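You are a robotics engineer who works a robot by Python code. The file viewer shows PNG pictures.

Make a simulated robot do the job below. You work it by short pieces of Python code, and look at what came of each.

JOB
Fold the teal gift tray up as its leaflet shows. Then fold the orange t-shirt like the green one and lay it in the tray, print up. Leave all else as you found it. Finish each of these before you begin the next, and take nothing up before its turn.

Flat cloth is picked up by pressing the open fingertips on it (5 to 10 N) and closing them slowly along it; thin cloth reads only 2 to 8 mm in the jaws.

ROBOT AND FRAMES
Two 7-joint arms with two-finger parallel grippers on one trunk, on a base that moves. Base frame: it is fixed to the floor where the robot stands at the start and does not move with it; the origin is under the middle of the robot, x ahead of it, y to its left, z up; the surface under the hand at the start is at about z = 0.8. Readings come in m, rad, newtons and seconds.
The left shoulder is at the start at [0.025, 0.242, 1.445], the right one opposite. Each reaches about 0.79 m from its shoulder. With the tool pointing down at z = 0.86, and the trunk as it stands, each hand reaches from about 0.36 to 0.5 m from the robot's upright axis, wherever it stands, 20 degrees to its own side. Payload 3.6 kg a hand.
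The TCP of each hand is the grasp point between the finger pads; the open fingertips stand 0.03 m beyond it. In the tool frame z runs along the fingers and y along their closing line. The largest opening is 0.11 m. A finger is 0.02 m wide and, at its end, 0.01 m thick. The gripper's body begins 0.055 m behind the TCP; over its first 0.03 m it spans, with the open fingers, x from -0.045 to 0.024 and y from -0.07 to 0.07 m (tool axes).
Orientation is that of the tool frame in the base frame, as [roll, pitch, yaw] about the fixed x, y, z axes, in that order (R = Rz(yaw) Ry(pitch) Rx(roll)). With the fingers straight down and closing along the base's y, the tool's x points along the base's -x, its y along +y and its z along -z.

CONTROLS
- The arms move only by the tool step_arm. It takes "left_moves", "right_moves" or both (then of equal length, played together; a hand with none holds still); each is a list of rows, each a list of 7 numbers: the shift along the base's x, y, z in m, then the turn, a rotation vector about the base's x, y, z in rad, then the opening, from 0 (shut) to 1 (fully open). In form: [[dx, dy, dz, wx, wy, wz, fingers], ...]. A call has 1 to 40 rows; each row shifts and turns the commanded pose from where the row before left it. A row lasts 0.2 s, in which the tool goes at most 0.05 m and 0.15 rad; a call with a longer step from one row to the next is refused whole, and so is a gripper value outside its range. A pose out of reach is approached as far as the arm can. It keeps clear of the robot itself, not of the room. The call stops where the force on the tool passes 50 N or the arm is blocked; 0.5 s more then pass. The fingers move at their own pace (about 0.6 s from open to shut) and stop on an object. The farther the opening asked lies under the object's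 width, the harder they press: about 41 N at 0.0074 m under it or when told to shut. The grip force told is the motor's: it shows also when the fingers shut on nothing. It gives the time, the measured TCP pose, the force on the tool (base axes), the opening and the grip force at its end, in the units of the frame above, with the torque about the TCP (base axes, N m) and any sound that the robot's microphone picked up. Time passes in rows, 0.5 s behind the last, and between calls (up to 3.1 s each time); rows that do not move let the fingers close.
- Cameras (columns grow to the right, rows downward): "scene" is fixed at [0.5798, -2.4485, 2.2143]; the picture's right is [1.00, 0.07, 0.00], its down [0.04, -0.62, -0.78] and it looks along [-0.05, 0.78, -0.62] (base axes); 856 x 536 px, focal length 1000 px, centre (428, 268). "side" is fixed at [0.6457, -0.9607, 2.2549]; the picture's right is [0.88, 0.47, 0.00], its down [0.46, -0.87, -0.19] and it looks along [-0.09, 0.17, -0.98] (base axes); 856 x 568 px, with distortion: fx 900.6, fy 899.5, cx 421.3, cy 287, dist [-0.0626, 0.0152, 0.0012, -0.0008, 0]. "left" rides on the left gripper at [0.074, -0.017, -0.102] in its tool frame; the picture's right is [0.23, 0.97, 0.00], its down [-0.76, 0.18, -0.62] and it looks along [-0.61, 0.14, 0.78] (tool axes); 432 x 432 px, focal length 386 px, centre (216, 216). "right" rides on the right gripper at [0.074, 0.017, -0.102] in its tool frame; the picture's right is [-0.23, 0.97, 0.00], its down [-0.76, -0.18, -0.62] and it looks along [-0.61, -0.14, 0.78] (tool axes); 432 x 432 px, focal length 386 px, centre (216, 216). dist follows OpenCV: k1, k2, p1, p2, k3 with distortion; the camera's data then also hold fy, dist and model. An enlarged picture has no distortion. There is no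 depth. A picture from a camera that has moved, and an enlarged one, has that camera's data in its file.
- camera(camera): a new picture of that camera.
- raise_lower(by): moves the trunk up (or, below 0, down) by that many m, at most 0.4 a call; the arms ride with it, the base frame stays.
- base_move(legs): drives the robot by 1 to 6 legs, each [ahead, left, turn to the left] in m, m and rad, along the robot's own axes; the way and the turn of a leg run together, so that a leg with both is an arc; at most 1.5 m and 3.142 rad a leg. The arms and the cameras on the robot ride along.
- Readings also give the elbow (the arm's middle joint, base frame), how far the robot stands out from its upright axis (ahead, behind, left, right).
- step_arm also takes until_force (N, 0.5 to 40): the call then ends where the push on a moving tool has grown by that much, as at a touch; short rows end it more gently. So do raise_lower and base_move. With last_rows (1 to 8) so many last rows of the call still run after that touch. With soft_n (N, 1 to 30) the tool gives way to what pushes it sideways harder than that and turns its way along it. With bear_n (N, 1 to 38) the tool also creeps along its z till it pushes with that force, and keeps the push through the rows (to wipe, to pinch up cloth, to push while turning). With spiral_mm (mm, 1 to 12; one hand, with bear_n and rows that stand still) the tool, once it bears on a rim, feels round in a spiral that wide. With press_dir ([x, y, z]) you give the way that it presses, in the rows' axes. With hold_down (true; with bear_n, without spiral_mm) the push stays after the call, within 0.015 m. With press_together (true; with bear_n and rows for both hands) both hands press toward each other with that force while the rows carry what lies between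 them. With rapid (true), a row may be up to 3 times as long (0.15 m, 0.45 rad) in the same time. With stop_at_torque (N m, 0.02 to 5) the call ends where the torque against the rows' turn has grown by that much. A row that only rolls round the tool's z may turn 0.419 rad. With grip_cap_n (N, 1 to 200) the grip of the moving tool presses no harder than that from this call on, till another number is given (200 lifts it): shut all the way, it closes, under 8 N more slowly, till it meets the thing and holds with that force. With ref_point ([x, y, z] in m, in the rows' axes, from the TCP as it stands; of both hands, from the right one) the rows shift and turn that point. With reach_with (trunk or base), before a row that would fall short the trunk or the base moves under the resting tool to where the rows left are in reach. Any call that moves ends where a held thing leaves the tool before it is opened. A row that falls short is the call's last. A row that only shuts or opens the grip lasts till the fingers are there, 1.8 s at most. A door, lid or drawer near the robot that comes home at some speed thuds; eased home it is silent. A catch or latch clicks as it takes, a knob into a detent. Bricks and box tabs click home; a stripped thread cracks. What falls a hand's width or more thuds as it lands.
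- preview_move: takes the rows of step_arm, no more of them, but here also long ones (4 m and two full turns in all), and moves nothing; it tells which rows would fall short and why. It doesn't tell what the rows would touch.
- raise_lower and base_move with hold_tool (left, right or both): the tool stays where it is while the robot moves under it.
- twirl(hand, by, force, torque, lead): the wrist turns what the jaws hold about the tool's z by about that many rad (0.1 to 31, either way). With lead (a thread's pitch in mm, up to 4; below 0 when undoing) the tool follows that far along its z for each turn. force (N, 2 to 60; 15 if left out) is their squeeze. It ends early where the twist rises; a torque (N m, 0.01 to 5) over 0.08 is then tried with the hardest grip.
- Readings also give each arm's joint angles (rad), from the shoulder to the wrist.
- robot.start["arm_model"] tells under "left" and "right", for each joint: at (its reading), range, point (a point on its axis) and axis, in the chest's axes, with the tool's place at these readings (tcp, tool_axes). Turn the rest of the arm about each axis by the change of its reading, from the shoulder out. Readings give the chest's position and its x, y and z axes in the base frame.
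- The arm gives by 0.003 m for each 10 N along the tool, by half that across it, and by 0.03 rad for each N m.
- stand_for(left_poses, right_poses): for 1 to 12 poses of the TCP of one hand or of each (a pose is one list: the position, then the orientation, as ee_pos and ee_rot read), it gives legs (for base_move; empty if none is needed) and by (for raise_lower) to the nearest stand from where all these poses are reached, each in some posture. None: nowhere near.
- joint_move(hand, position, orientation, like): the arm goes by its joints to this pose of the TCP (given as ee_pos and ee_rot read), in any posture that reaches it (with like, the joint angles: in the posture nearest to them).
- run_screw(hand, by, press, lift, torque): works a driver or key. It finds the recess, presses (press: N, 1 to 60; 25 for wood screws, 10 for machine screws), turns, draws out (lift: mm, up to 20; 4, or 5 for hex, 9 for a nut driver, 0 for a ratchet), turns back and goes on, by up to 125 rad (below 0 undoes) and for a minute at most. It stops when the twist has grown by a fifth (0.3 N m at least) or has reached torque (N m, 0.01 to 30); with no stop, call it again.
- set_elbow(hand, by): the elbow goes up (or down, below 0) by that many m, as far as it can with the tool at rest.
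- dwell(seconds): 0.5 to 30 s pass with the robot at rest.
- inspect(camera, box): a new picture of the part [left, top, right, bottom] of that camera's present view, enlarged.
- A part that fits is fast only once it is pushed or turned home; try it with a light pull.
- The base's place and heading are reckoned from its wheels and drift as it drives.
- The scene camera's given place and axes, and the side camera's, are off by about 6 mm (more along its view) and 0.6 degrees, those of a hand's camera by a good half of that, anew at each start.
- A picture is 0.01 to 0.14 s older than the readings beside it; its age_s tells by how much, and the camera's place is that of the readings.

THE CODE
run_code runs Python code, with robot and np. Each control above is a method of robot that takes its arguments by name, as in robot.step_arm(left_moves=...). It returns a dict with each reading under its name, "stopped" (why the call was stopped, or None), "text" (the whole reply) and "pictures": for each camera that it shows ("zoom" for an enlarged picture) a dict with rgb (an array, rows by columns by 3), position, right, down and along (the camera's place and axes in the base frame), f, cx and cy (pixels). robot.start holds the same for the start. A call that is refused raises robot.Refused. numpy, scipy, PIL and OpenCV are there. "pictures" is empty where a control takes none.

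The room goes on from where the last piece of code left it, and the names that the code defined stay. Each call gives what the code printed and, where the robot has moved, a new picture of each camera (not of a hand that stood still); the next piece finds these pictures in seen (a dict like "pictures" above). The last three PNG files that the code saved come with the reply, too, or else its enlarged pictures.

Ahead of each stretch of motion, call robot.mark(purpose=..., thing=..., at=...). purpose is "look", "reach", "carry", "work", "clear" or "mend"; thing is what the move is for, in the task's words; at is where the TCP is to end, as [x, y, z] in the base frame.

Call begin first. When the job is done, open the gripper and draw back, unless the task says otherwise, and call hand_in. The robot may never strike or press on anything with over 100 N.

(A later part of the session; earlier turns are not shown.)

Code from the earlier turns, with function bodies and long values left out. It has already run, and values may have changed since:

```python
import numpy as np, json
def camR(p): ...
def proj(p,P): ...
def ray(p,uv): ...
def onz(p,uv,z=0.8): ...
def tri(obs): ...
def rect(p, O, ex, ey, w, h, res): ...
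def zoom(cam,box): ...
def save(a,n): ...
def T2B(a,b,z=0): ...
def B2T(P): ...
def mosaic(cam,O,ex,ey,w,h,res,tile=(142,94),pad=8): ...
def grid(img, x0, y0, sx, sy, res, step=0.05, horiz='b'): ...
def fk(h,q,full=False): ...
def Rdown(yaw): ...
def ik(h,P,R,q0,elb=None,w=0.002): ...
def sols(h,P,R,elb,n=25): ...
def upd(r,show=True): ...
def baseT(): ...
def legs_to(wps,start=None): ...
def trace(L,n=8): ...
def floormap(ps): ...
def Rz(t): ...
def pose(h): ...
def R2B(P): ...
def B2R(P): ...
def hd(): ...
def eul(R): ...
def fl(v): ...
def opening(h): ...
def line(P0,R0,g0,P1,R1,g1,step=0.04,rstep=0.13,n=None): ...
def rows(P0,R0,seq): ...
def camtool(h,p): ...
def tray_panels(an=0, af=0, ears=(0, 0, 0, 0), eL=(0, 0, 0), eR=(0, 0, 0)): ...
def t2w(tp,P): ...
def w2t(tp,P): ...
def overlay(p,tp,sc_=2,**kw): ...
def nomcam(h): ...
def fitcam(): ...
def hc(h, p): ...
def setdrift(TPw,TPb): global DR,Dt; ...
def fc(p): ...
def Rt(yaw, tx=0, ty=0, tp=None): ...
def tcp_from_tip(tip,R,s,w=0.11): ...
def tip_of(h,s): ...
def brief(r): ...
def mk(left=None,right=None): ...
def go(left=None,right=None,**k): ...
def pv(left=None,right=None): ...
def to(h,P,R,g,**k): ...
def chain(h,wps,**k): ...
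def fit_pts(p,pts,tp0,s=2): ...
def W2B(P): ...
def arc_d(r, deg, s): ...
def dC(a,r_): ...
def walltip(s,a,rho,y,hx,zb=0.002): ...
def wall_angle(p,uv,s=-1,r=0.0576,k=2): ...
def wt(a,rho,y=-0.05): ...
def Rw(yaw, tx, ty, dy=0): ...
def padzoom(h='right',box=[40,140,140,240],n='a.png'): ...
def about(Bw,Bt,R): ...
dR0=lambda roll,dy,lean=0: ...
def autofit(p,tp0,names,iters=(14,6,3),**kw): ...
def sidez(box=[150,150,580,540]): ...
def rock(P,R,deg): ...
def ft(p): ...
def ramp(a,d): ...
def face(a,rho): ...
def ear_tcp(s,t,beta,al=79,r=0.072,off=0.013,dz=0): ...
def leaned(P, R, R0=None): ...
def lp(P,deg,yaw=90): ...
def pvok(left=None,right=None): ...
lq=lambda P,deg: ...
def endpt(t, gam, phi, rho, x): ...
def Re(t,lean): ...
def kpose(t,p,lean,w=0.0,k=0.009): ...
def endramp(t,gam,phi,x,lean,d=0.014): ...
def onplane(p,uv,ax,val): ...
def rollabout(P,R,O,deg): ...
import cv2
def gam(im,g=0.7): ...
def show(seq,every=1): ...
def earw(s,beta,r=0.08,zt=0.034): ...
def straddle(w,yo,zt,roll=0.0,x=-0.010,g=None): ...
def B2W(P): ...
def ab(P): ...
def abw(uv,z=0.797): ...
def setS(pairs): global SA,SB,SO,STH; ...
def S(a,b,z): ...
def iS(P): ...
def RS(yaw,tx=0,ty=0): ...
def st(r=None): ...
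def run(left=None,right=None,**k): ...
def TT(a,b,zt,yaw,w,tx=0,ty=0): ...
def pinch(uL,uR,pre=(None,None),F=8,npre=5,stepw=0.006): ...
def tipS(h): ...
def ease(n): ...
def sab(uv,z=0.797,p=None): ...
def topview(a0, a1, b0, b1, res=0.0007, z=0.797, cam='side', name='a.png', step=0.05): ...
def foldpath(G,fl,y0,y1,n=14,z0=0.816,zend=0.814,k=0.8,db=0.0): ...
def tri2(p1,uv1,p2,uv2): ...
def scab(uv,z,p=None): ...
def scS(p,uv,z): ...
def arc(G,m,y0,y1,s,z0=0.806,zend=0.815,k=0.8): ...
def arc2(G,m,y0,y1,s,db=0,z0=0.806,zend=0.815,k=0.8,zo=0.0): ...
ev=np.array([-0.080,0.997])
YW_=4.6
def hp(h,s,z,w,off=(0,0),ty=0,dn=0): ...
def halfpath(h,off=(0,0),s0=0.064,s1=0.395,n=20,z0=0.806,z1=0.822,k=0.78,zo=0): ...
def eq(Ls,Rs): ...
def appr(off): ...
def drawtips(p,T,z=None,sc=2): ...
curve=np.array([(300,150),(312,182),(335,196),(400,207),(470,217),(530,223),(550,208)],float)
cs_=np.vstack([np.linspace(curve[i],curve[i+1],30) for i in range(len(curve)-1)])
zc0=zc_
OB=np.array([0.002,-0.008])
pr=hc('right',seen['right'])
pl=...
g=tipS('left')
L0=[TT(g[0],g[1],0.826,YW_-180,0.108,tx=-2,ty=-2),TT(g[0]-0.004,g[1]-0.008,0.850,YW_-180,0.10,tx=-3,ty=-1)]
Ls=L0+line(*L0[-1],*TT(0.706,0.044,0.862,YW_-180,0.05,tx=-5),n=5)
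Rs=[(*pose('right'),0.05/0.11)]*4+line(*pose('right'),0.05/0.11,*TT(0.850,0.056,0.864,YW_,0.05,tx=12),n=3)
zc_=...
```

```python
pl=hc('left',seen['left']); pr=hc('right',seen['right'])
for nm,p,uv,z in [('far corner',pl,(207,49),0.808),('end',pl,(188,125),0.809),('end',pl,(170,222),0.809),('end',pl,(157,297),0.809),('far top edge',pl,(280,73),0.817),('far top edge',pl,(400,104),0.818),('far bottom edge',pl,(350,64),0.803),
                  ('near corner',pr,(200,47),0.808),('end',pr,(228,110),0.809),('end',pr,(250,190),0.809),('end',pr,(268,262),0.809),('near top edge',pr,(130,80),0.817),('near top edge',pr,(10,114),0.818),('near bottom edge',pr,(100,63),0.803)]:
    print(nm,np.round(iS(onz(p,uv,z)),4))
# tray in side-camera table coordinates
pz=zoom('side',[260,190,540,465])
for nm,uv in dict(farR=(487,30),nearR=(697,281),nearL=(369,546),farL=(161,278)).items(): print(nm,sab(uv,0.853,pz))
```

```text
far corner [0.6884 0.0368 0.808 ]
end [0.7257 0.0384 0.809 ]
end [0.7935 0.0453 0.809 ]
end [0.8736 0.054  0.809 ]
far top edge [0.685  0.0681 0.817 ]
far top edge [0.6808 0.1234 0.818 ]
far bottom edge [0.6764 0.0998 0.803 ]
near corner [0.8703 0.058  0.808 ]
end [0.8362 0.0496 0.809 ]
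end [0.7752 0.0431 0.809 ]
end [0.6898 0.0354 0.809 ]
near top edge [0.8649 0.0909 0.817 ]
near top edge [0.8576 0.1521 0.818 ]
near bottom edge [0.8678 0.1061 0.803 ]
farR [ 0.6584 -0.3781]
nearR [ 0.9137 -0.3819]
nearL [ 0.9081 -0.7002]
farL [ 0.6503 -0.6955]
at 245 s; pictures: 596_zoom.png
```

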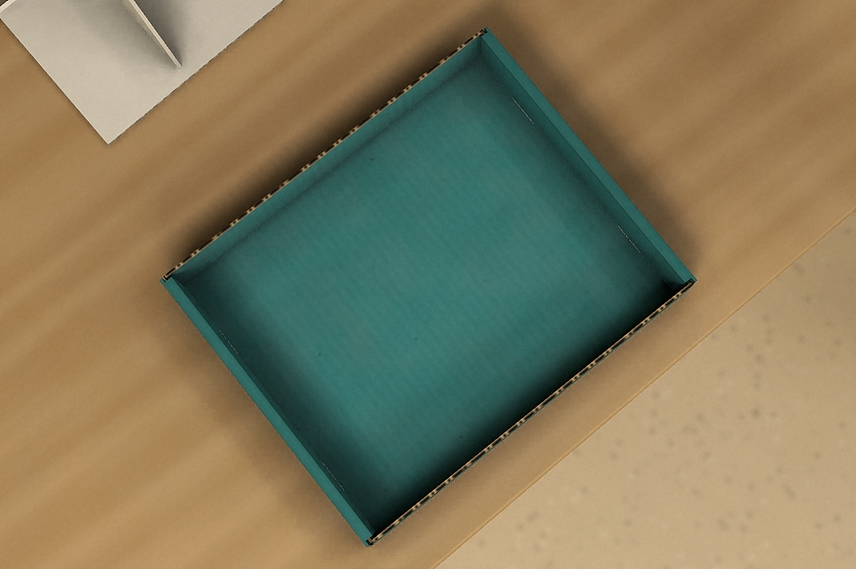

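```python
e2=np.array([-0.104,0.9946]); n2=np.array([0.9946,0.104]); Y2=6.0
EL=np.array([0.707,0.0368]); ER=np.array([0.846,0.0513]); w0=0.05
def pair(mid,z,w,yaw,half=0.070,ty=0,lean=(7,13)):
    n_=np.array([np.cos(np.radians(yaw)),np.sin(np.radians(yaw))]); mid=np.array(mid,float)
    return TT(*(mid-half*n_),z,yaw-180,w,tx=-lean[0],ty=ty),TT(*(mid+half*n_),z+0.002,yaw,w,tx=lean[1],ty=ty)
M0=(EL+ER)/2
def seqs(lst): return [x[0] for x in lst],[x[1] for x in lst]
pre=[pair(M0+e2*0.010,0.836,w0,Y2),pair(M0+e2*0.010,0.812,w0,Y2)]
Mg=M0+e2*0.030
liftp=[pair(Mg+e2*s,z,0,Y2+(-1.3-Y2)*k) for s,z,k in [(0,0.82,0),(0.01,0.86,0),(0.03,0.92,0),(0.05,0.99,0.1),(0.05,1.05,0.5),(0.02,1.11,1)]]
# lay-down, with the base at b=-0.52 (poses shifted by the drive)
for bb in (-0.50,-0.53):
    offb=np.array([0,0.177-bb])
    lay=[pair(np.array([0.783,b])+offb,z,0,-1.3) for b,z in [(-0.665,1.11),(-0.665,1.03),(-0.56,0.93),(-0.445,0.825),(-0.42,0.825),(-0.43,0.92)]]
    print(bb); pvok(*seqs(pre+liftp+lay))
```

```text
-0.5
every row is in reach
-0.53
left hand would fall short: row 13 (row 13: joint 2 at its end (1 is at the shoulder); short by 0.009 m and 0.0 rad; the last pose is in reach with the trunk moved by -0.1 m; with reach_with the robot looks for a place from which the rows are in reach)
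at 245 s; pictures: scene, side
```

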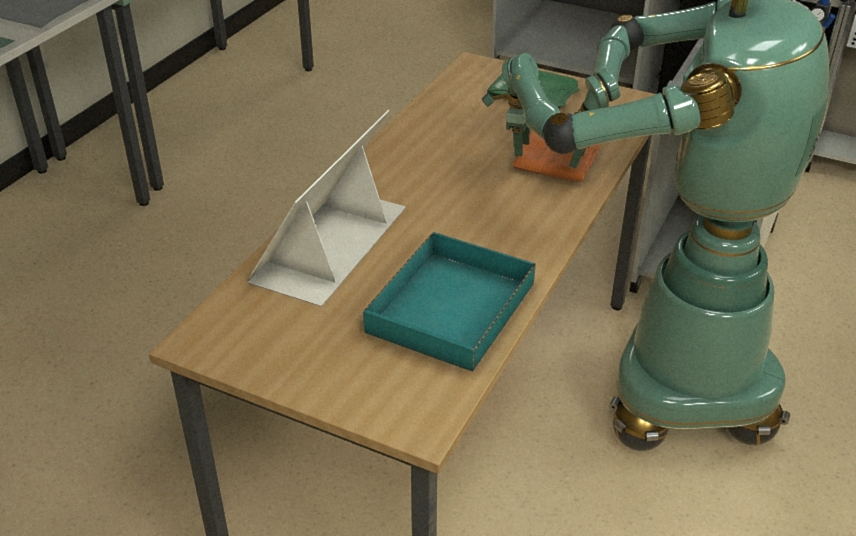

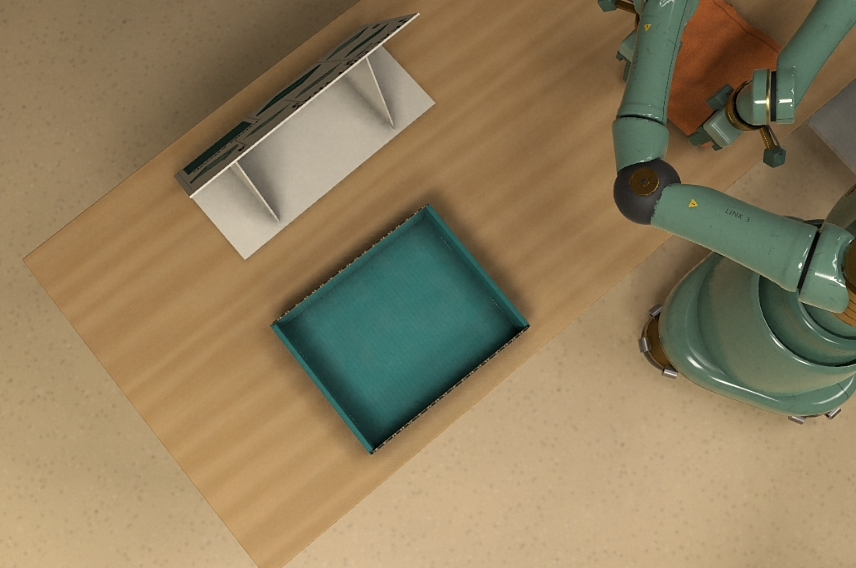

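```python
Ls,Rs=seqs([pair(M0+e2*0.010,z,w0,Y2) for z in (0.842,0.824,0.812)])
if pvok(Ls,Rs):
    robot.mark(purpose='reach',thing='orange t-shirt: the closed end of the folded shirt',at=list(map(float,Rs[-1][0])))
    r=run(Ls,Rs)
    za=zoom('left',[60,0,360,300]); zb=zoom('right',[70,0,370,300])
    save(np.hstack([gam(za['rgb'],0.7),gam(zb['rgb'],0.7)]),'c.png')
    robot.mark(purpose='work',thing='orange t-shirt: pinch the closed end',at=list(map(float,pair(Mg,0.806,0,Y2)[1][0])))
    r=pinch(e2,e2,npre=4,stepw=0.006)
    za=zoom('left',[110,30,310,230]); zb=zoom('right',[110,30,310,230])
    save(np.hstack([gam(za['rgb'],0.7),gam(zb['rgb'],0.7)]),'a.png')
    zc_=zoom('scene',[500,130,610,195]); save(gam(zc_['rgb'],0.8),'b.png')
```

```text
every row is in reach
t 245.9 stopped None []
  left tip(a,b,z) [0.7061 0.0466 0.8118] F(a,b,z) [-0.1 -0.2  0.5] w 0.0498 gf 0.2
  right tip(a,b,z) [0.845  0.0611 0.8141] F(a,b,z) [0.1 0.  0.7] w 0.0507 gf 0.0
  base [1.233 0.177] 0.1
t 246.9 stopped None []
  left tip(a,b,z) [0.706  0.0466 0.8064] F(a,b,z) [-1.3 -0.3  5.1] w 0.0498 gf 0.0
  right tip(a,b,z) [0.8444 0.0609 0.8087] F(a,b,z) [0.5 0.  4.2] w 0.0507 gf 0.1
  base [1.233 0.177] 0.1
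t 249.0 stopped None []
  left tip(a,b,z) [0.705  0.0673 0.8059] F(a,b,z) [ 1.2 -2.2  8.6] w 0.0072 gf 14.4
  right tip(a,b,z) [0.8412 0.0813 0.8083] F(a,b,z) [-0.7 -2.2  7.8] w 0.0075 gf 22.6
  base [1.233 0.177] 0.2
at 249 s; pictures: scene, right, left, side, c.png, a.png, b.png
```

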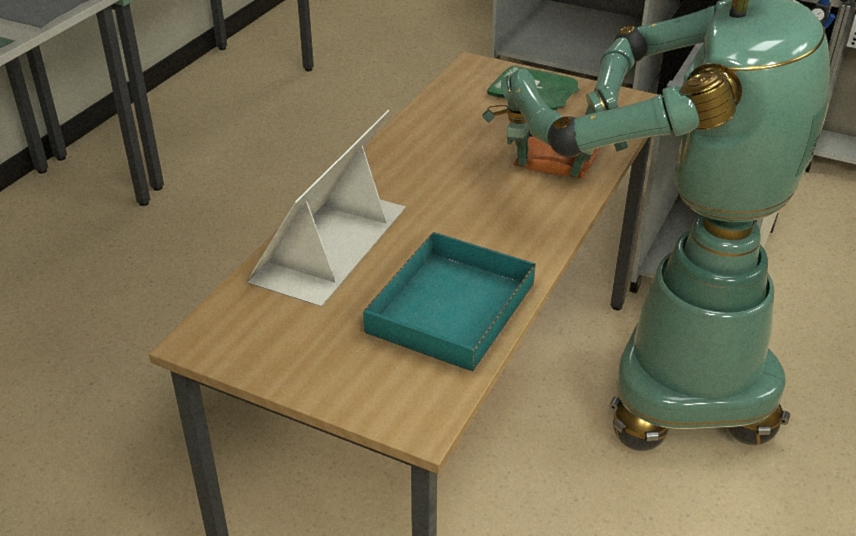

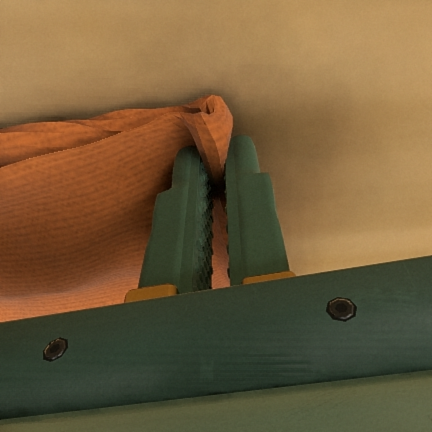

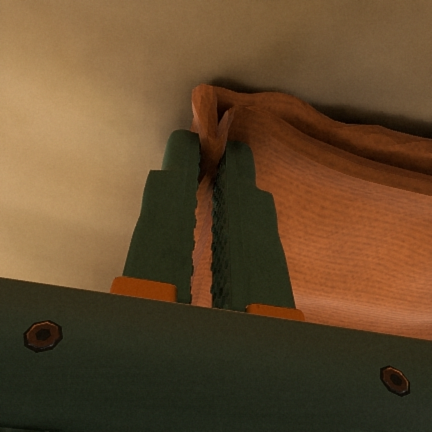

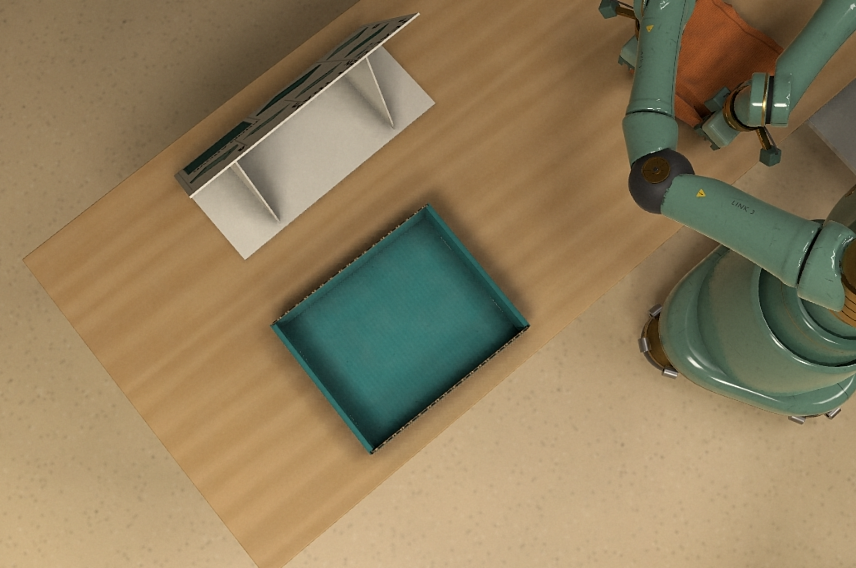

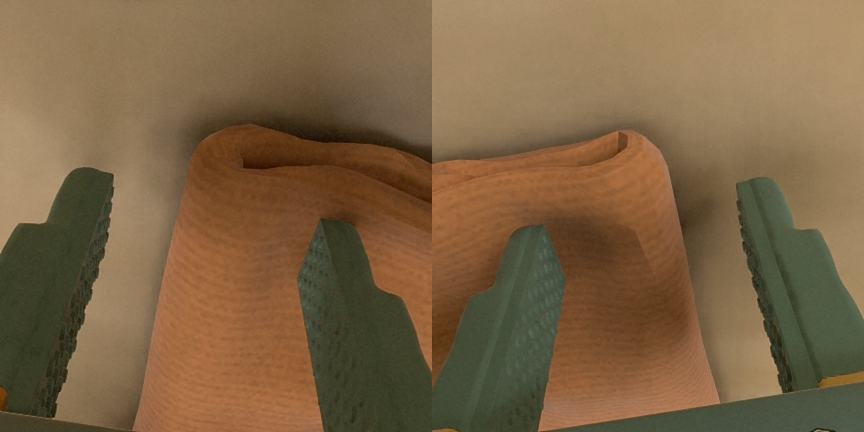

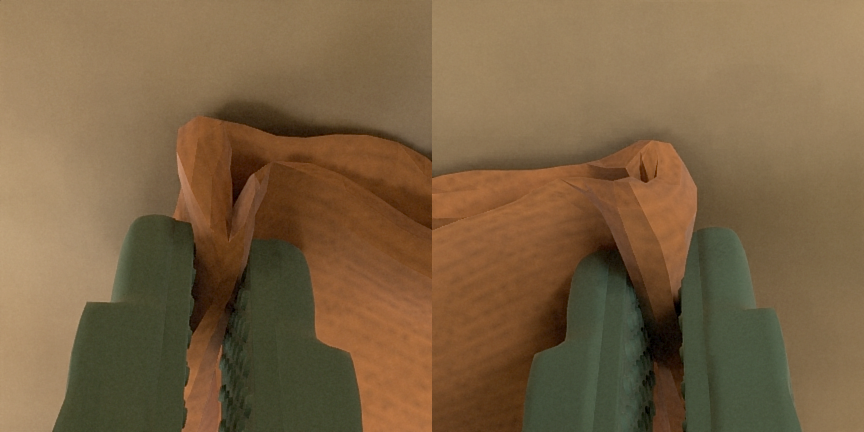

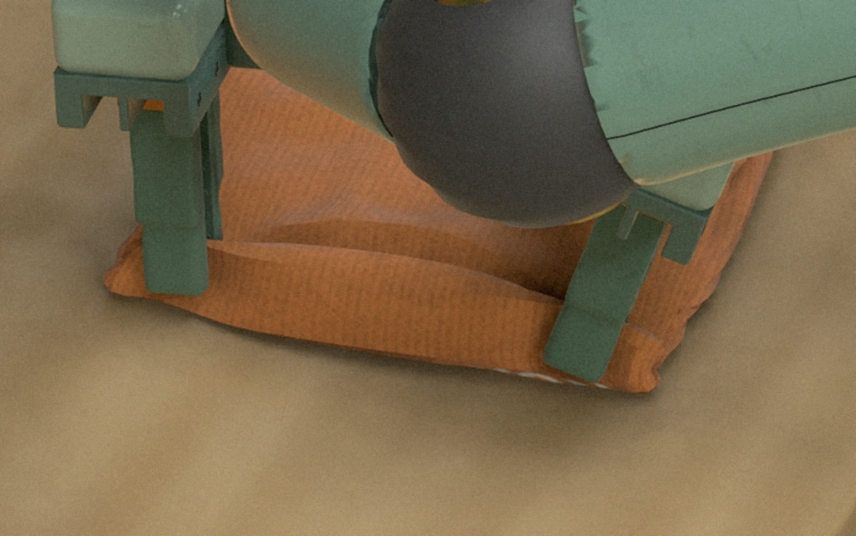

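```python
Mg=(tipS('left')[:2]+tipS('right')[:2])/2; print(Mg)
prof=[(0,0.813,0),(0.002,0.826,0),(0.007,0.846,0),(0.014,0.872,0),(0.023,0.902,0),(0.032,0.934,0),(0.040,0.966,0),(0.046,0.996,0.05),(0.049,1.022,0.15),(0.049,1.046,0.35),(0.046,1.068,0.6),(0.042,1.087,0.8),(0.039,1.101,0.95),(0.038,1.108,1)]
lp=[pair(Mg+e2*s+np.array([(0.783-0.769)*k,0]),z,0,Y2+(-1.3-Y2)*k) for s,z,k in prof]
if pvok(*seqs(lp)):
    robot.mark(purpose='carry',thing='orange t-shirt: lift the folded shirt by its closed end',at=list(map(float,lp[-1][1][0])))
    r=run(*seqs(lp))
    zc_=zoom('scene',[440,0,700,190]); save(gam(zc_['rgb'],0.8),'b.png')
```

```text
[0.7731 0.0743]
every row is in reach
t 252.2 stopped None []
  left tip(a,b,z) [0.7131 0.114  1.1049] F(a,b,z) [ 0.7  0.2 -0.4] w 0.0066 gf 11.1
  right tip(a,b,z) [0.8527 0.1122 1.1064] F(a,b,z) [-0.5 -0.2 -0.5] w 0.0075 gf 21.7
  base [1.233 0.177] 0.1
at 252 s; pictures: scene, right, left, side, b.png
```

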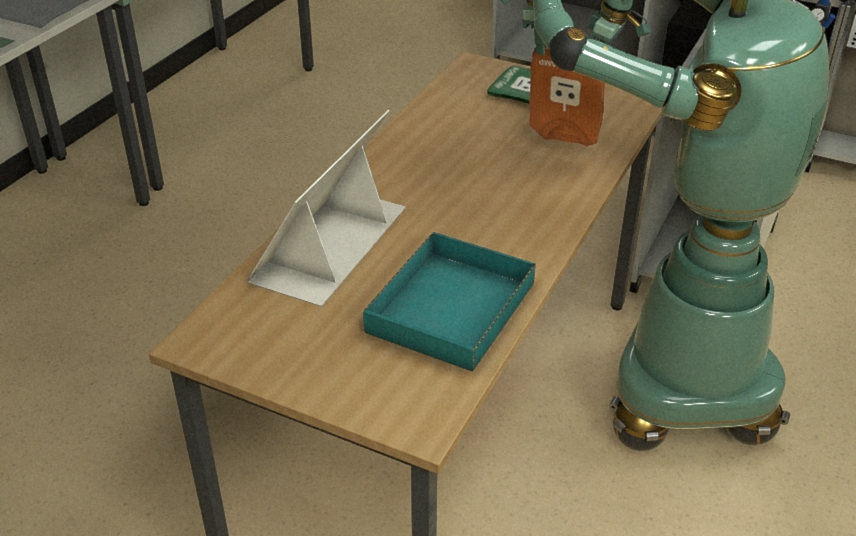

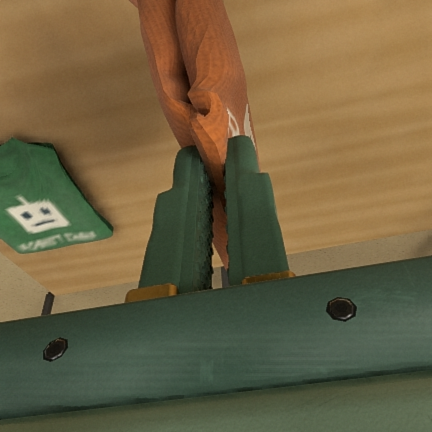

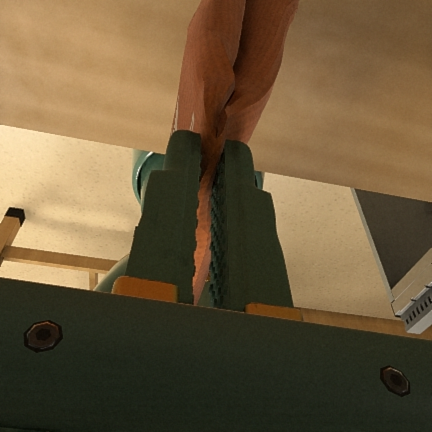

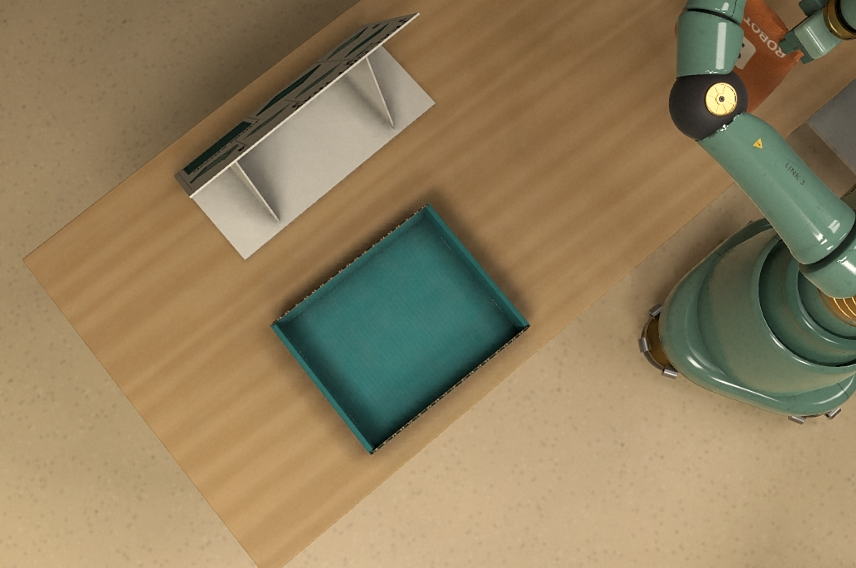

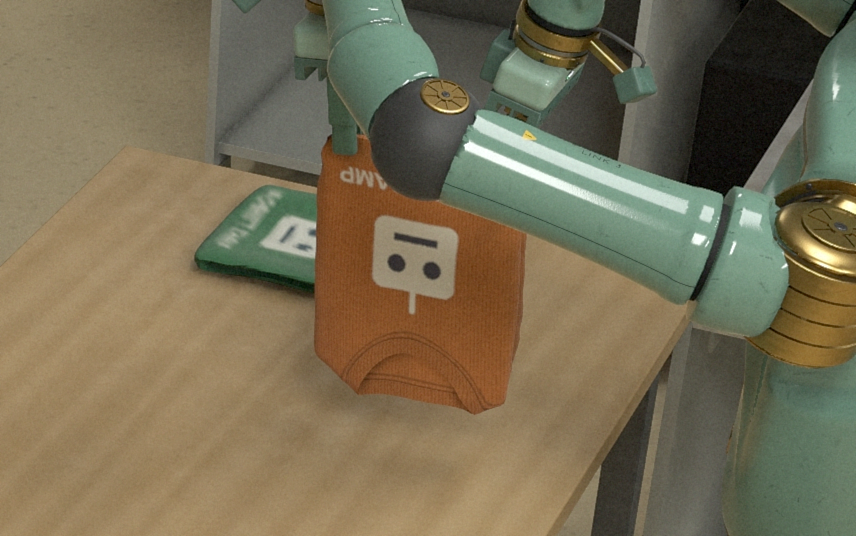

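```python
def hang_z(p,uv,b):
    best=min((abs(scS(p,uv,z)[1]-b),z) for z in np.arange(0.80,1.15,0.001)); return np.round(scS(p,uv,best[1]),3)
lo=[hang_z(zc_,uv,0.113+0.008-0.010) for uv in [(357,393),(478,412),(316,352),(505,402)]]
print(lo,'left tip check',hang_z(zc_,(345,153),0.114+0.008-0.012))
if min(l[2] for l in lo)>0.868:
    robot.mark(purpose='carry',thing='orange t-shirt: carry it over the tray',at=list(map(float,pair((0.783,-0.565),1.105,0,-1.3)[1][0])))
    r=robot.base_move(legs=[[0.0,0.680,0]]); upd(r,False); st(r)
    zc_=zoom('scene',[340,120,620,390]); save(gam(zc_['rgb'],0.8),'b.png')
    pz=zoom('side',[260,190,540,465]); save(gam(pz['rgb'],0.8),'c.png')
```

```text
[array([0.734, 0.111, 0.863]), array([0.85 , 0.111, 0.874]), array([0.691, 0.111, 0.895]), array([0.874, 0.111, 0.891])] left tip check [0.705 0.109 1.099]
at 252 s; pictures: none, as the robot has not moved
```

```python
lp=[pair((0.783,0.113-0.085*s),1.105+0.02*min(1,2*s),0,-1.3) for s in ease(6)]
if pvok(*seqs(lp)):
    robot.mark(purpose='carry',thing='orange t-shirt: carry it over the tray',at=list(map(float,pair((0.783,-0.65),1.125,0,-1.3)[1][0])))
    r=run(*seqs(lp))
    r=robot.base_move(legs=[[0.0,0.675,0]]); upd(r,False); st(r)
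    zc_=zoom('scene',[320,130,600,400]); save(gam(zc_['rgb'],0.8),'b.png')
    pz=zoom('side',[230,190,540,500]); save(gam(pz['rgb'],0.8),'c.png')
```

```text
every row is in reach
t 254.9 stopped None []
  left tip(a,b,z) [0.7132 0.0295 1.1244] F(a,b,z) [ 0.5  0.3 -0.3] w 0.0066 gf 10.9
  right tip(a,b,z) [0.8525 0.0265 1.1267] F(a,b,z) [-0.4 -0.1 -0.3] w 0.0075 gf 21.9
  base [1.233 0.177] 0.1
t 259.7 stopped None []
  left tip(a,b,z) [ 0.7217 -0.6388  1.1249] F(a,b,z) [ 0.3 -0.1 -0.2] w 0.0066 gf 11.5
  right tip(a,b,z) [ 0.8612 -0.6408  1.1266] F(a,b,z) [-0.5  0.2 -0.1] w 0.0075 gf 21.5
  base [ 1.242 -0.488] 0.7
at 260 s; pictures: scene, right, left, side, b.png, c.png
```

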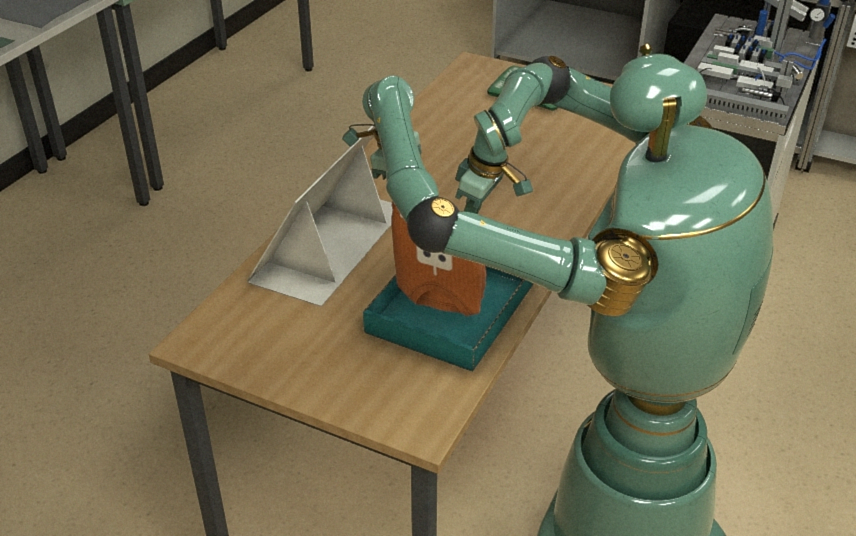

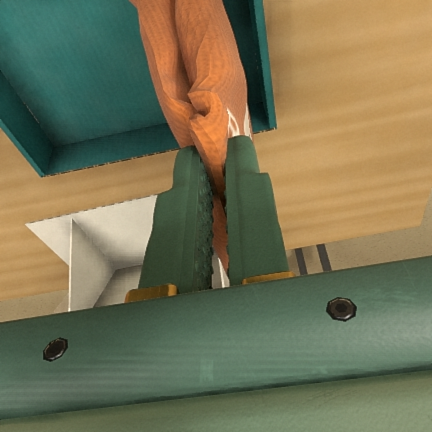

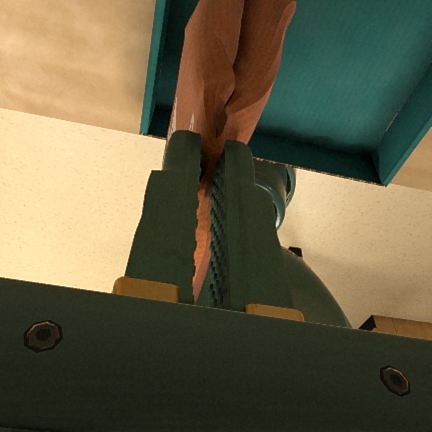

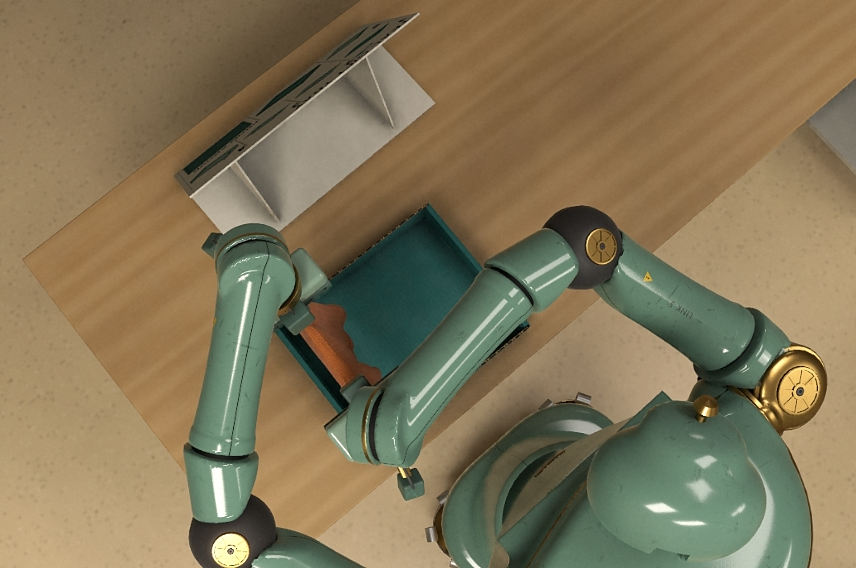

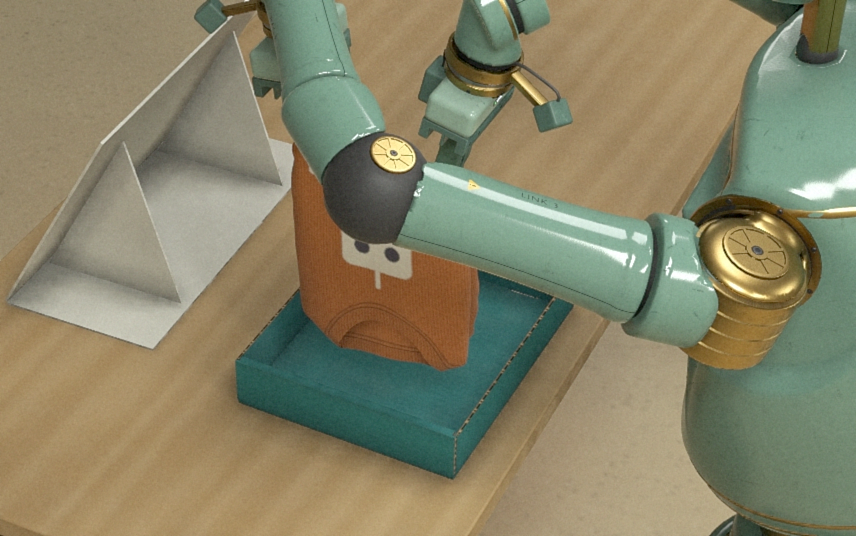

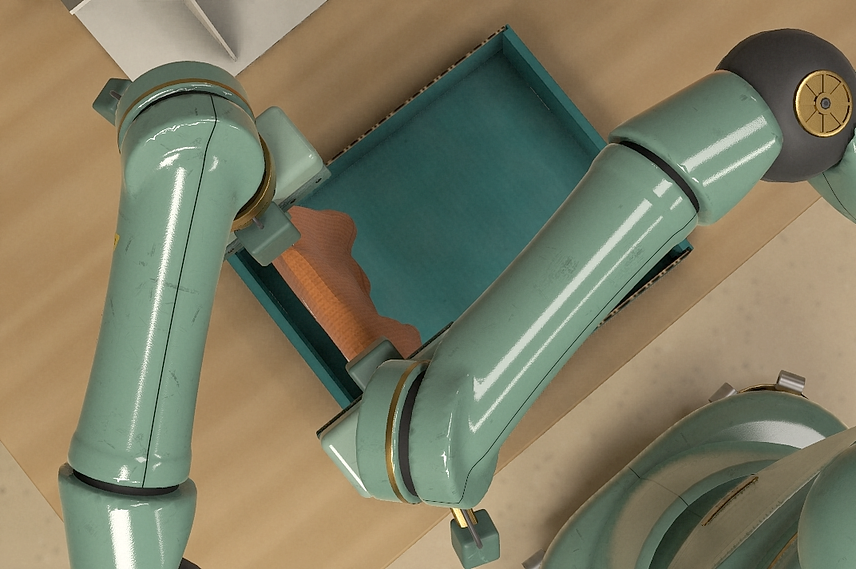

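```python
pl=hc('left',seen['left']); pr=hc('right',seen['right'])
obs_={'farR':iS(onz(pr,(41,176),0.855)),'farL':iS(onz(pr,(276,128),0.855)),'nearL':iS(onz(pl,(140,133),0.855)),'nearR':iS(onz(pl,(387,186),0.855))}
ref=dict(farR=(0.6584,-0.3781),nearR=(0.9137,-0.3819),nearL=(0.9081,-0.7002),farL=(0.6503,-0.6955))
for k,v in obs_.items(): print(k,np.round(v[:2],4),np.round(v[:2]-ref[k],4))
for nm,uv,z in [('hem',(300,207),0.90),('hem',(353,220),0.90),('hem',(353,258),0.90),('hem',(371,290),0.90),('hem',(385,316),0.90),('hem',(418,330),0.90),('ridge',(295,262),1.14),('ridge',(360,345),1.14),('front',(278,268),1.07),('front',(345,355),1.07)]:
    print(nm,sab(uv,z,pz))
print([hang_z(zc_,uv,-0.655) for uv in [(338,347),(440,370),(303,310),(468,363)]])
z2=zoom('side',[290,285,400,410]); save(gam(z2['rgb'],0.8),'a.png')
```

```text
farR [ 0.6545 -0.3633] [-0.0039  0.0148]
farL [ 0.646  -0.6817] [-0.0043  0.0138]
nearL [ 0.9058 -0.6919] [-0.0023  0.0083]
nearR [ 0.9117 -0.3738] [-0.002   0.0081]
hem [ 0.6779 -0.6213]
hem [ 0.7148 -0.594 ]
hem [ 0.7398 -0.6141]
hem [ 0.7703 -0.6194]
hem [ 0.7945 -0.6241]
hem [ 0.8209 -0.6104]
ridge [ 0.7565 -0.6524]
ridge [ 0.8292 -0.6538]
front [ 0.739  -0.6649]
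front [ 0.8194 -0.6669]
[array([ 0.743, -0.655,  0.885]), array([ 0.858, -0.655,  0.898]), array([ 0.703, -0.655,  0.92 ]), array([ 0.889, -0.655,  0.919])]
at 261 s; pictures: a.png
```

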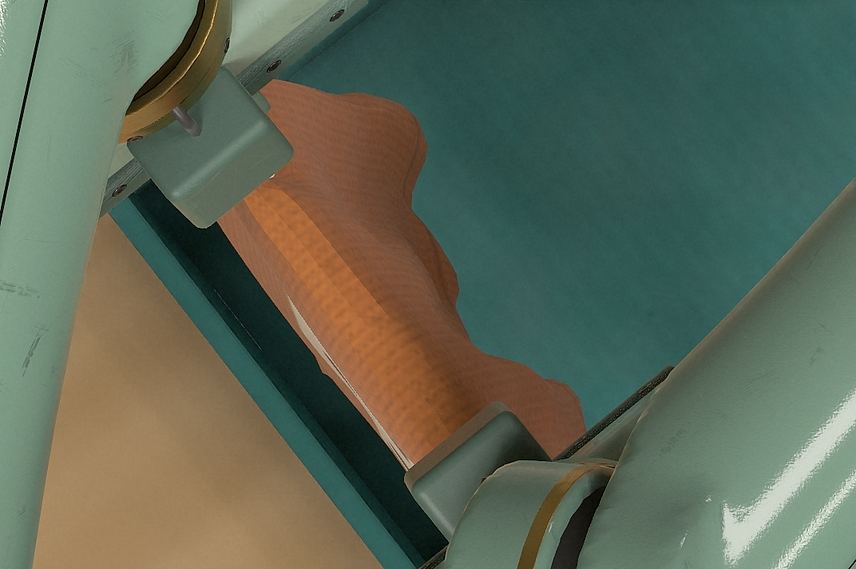

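```python
def lay(b,z,w=0,ty=0):
    br=b+0.012
    return pair((0.7755+0.023*(br+0.687),br),z,w,-1.3,ty=ty)
p1=[(-0.654,1.118),(-0.659,1.100),(-0.665,1.076),(-0.675,1.054),(-0.688,1.036),(-0.696,1.022),(-0.697,1.015),(-0.690,1.013),(-0.675,1.012),(-0.655,1.010),(-0.635,1.006),(-0.617,1.000),(-0.605,0.995)]
p2=[(-0.590,0.987),(-0.567,0.972),(-0.543,0.952),(-0.519,0.929),(-0.497,0.905),(-0.478,0.882),(-0.462,0.861),(-0.450,0.843),(-0.443,0.831)]
l1=[lay(*p) for p in p1]; l2=[lay(*p) for p in p2]
print(pvok(*seqs(l1+l2+[lay(-0.425,0.825),lay(-0.425,0.90)])))
```

```text
every row is in reach
True
at 261 s; pictures: scene, side
```

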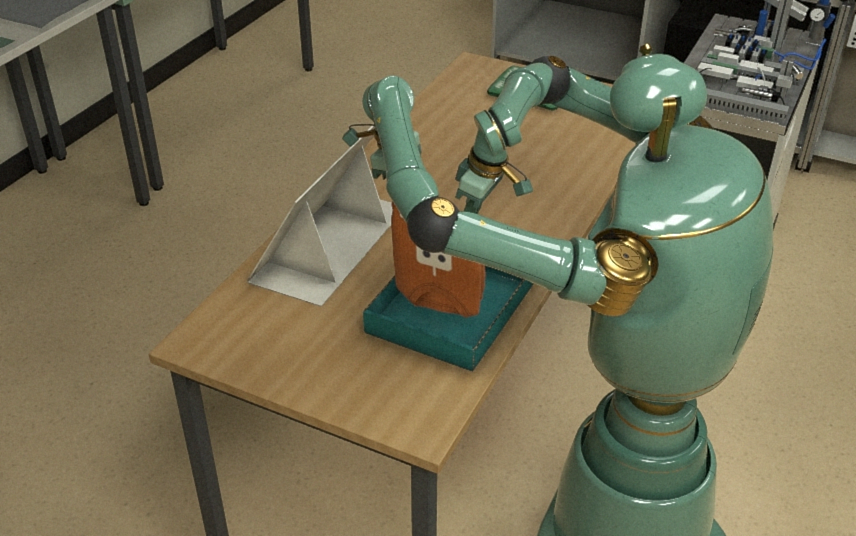

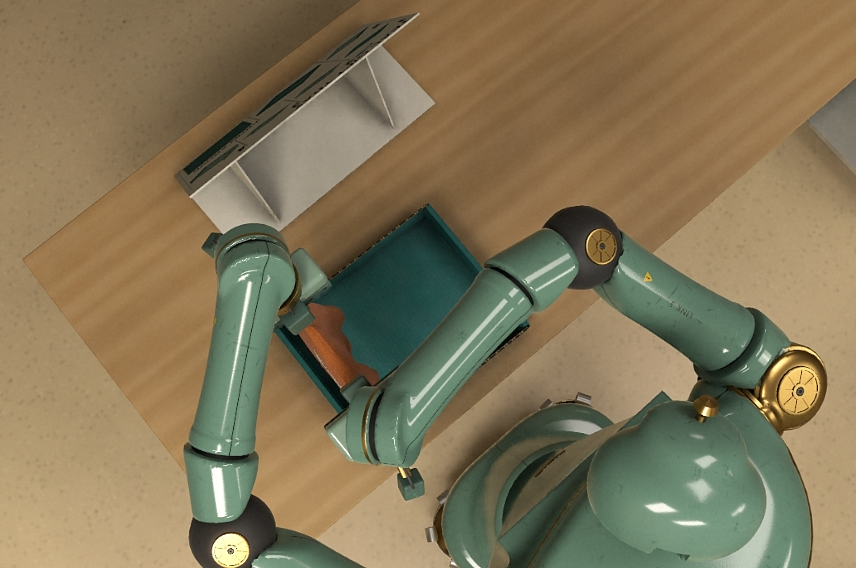

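```python
robot.mark(purpose='carry',thing='orange t-shirt: lay it in the tray, print up',at=list(map(float,l2[-1][1][0])))
r=run(*seqs(l1[:7]))
pz=zoom('side',[250,260,440,460]); save(gam(pz['rgb'],0.75),'c.png')
zc_=zoom('scene',[340,220,550,380]); save(gam(zc_['rgb'],0.8),'b.png')
```

```text
t 262.7 stopped None []
  left tip(a,b,z) [ 0.7062 -0.683   1.0147] F(a,b,z) [ 0.6  0.1 -0.1] w 0.0066 gf 11.0
  right tip(a,b,z) [ 0.8454 -0.6862  1.017 ] F(a,b,z) [-0.2  0.3 -0.4] w 0.0075 gf 22.0
  base [ 1.242 -0.488] 0.7
at 263 s; pictures: scene, right, left, side, c.png, b.png
```

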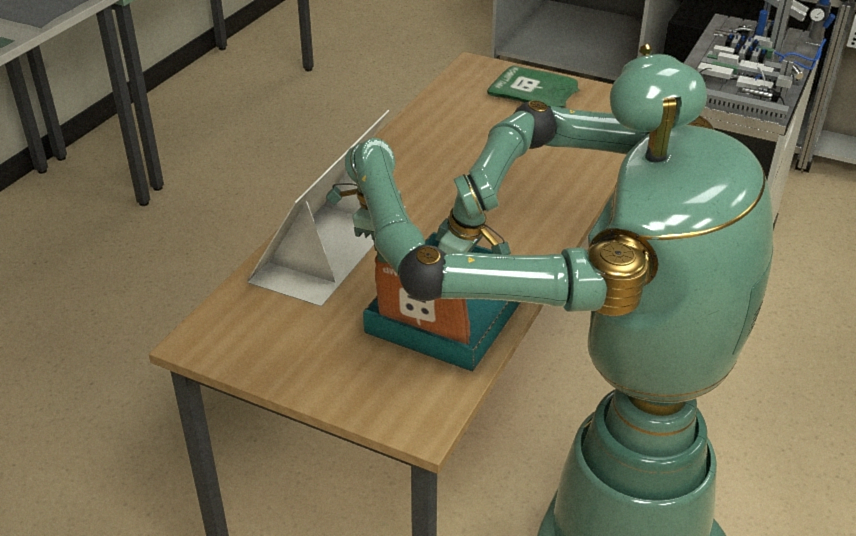

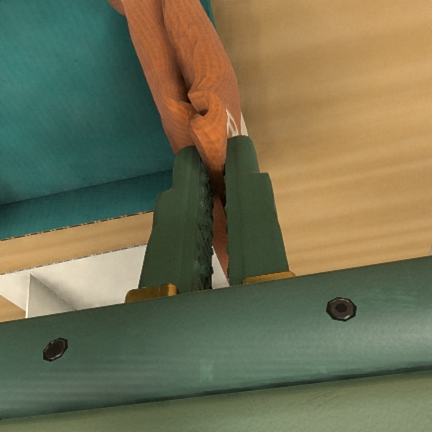

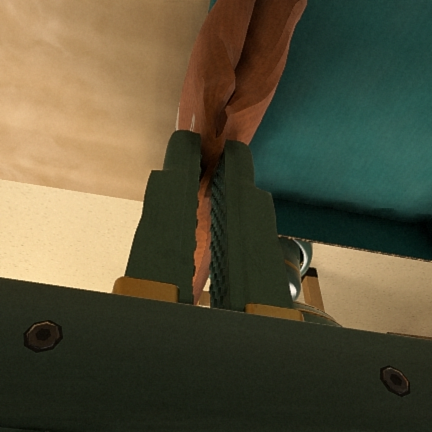

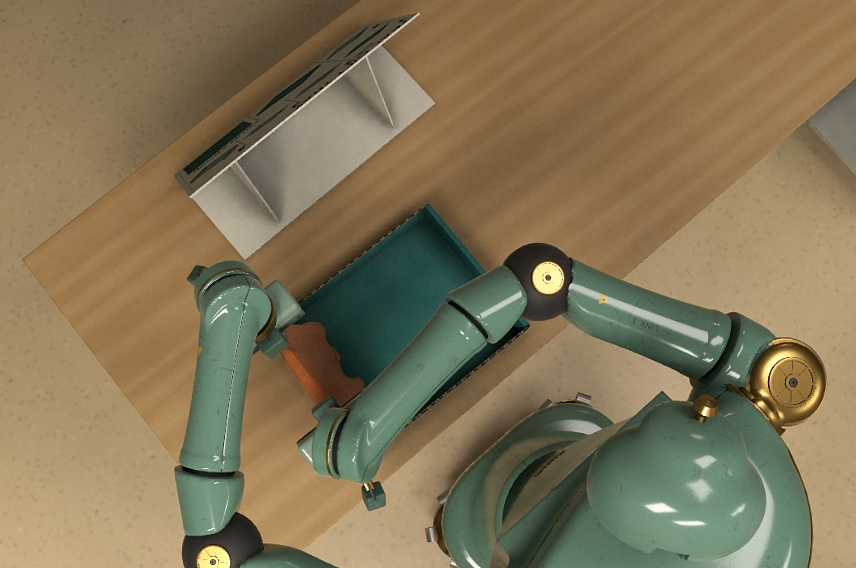

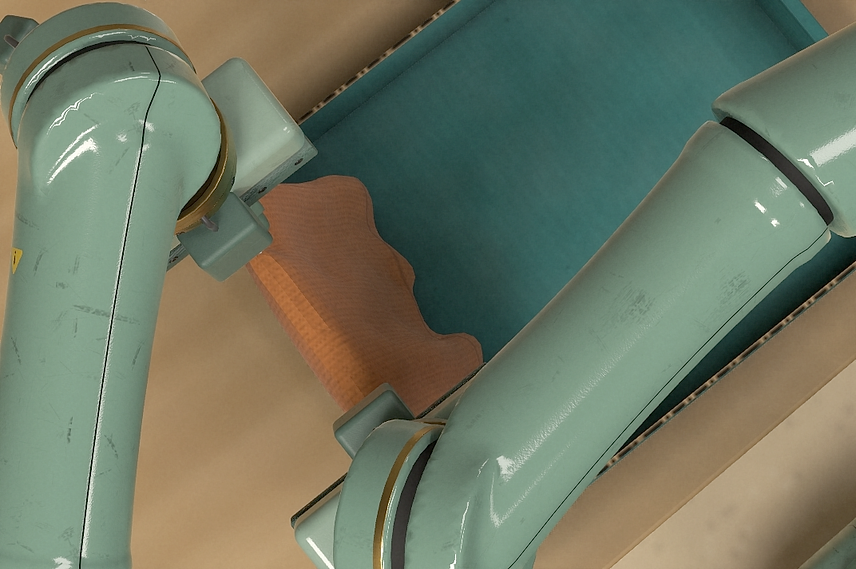

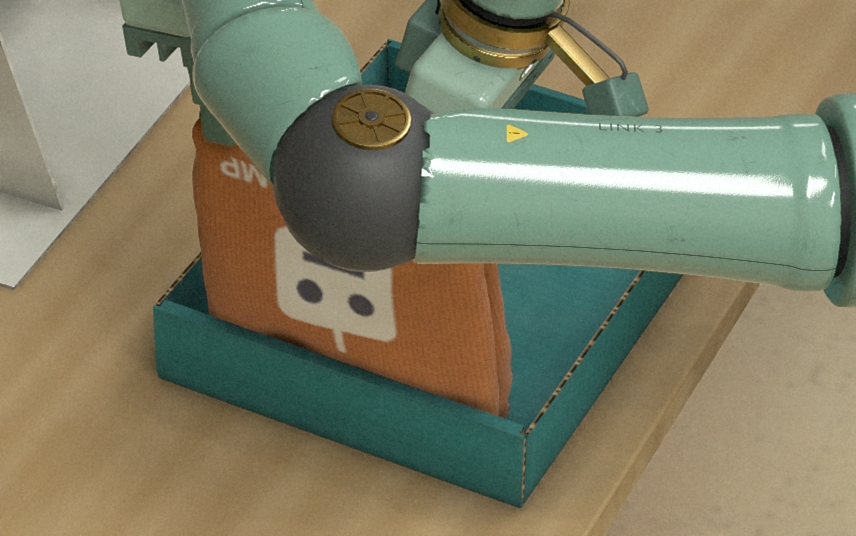

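```python
print([sab(uv,0.80,pz) for uv in [(362,182),(378,232),(413,270),(432,330),(478,340)]])
r=run(*seqs(l1[7:]+l2[:2]))
pz=zoom('side',[250,240,460,460]); save(gam(pz['rgb'],0.75),'c.png')
zc_=zoom('scene',[340,220,550,380]); save(gam(zc_['rgb'],0.8),'b.png')
```

```text
[array([ 0.6911, -0.6326]), array([ 0.7197, -0.6436]), array([ 0.7497, -0.6419]), array([ 0.7834, -0.655 ]), array([ 0.8046, -0.6384])]
t 265.2 stopped None []
  left tip(a,b,z) [ 0.7085 -0.5535  0.9724] F(a,b,z) [ 0.1 -0.1 -0.3] w 0.0066 gf 11.0
  right tip(a,b,z) [ 0.8488 -0.5565  0.9743] F(a,b,z) [-0.8  0.   0.1] w 0.0075 gf 21.7
  base [ 1.242 -0.488] 0.7
at 266 s; pictures: scene, right, left, side, c.png, b.png
```

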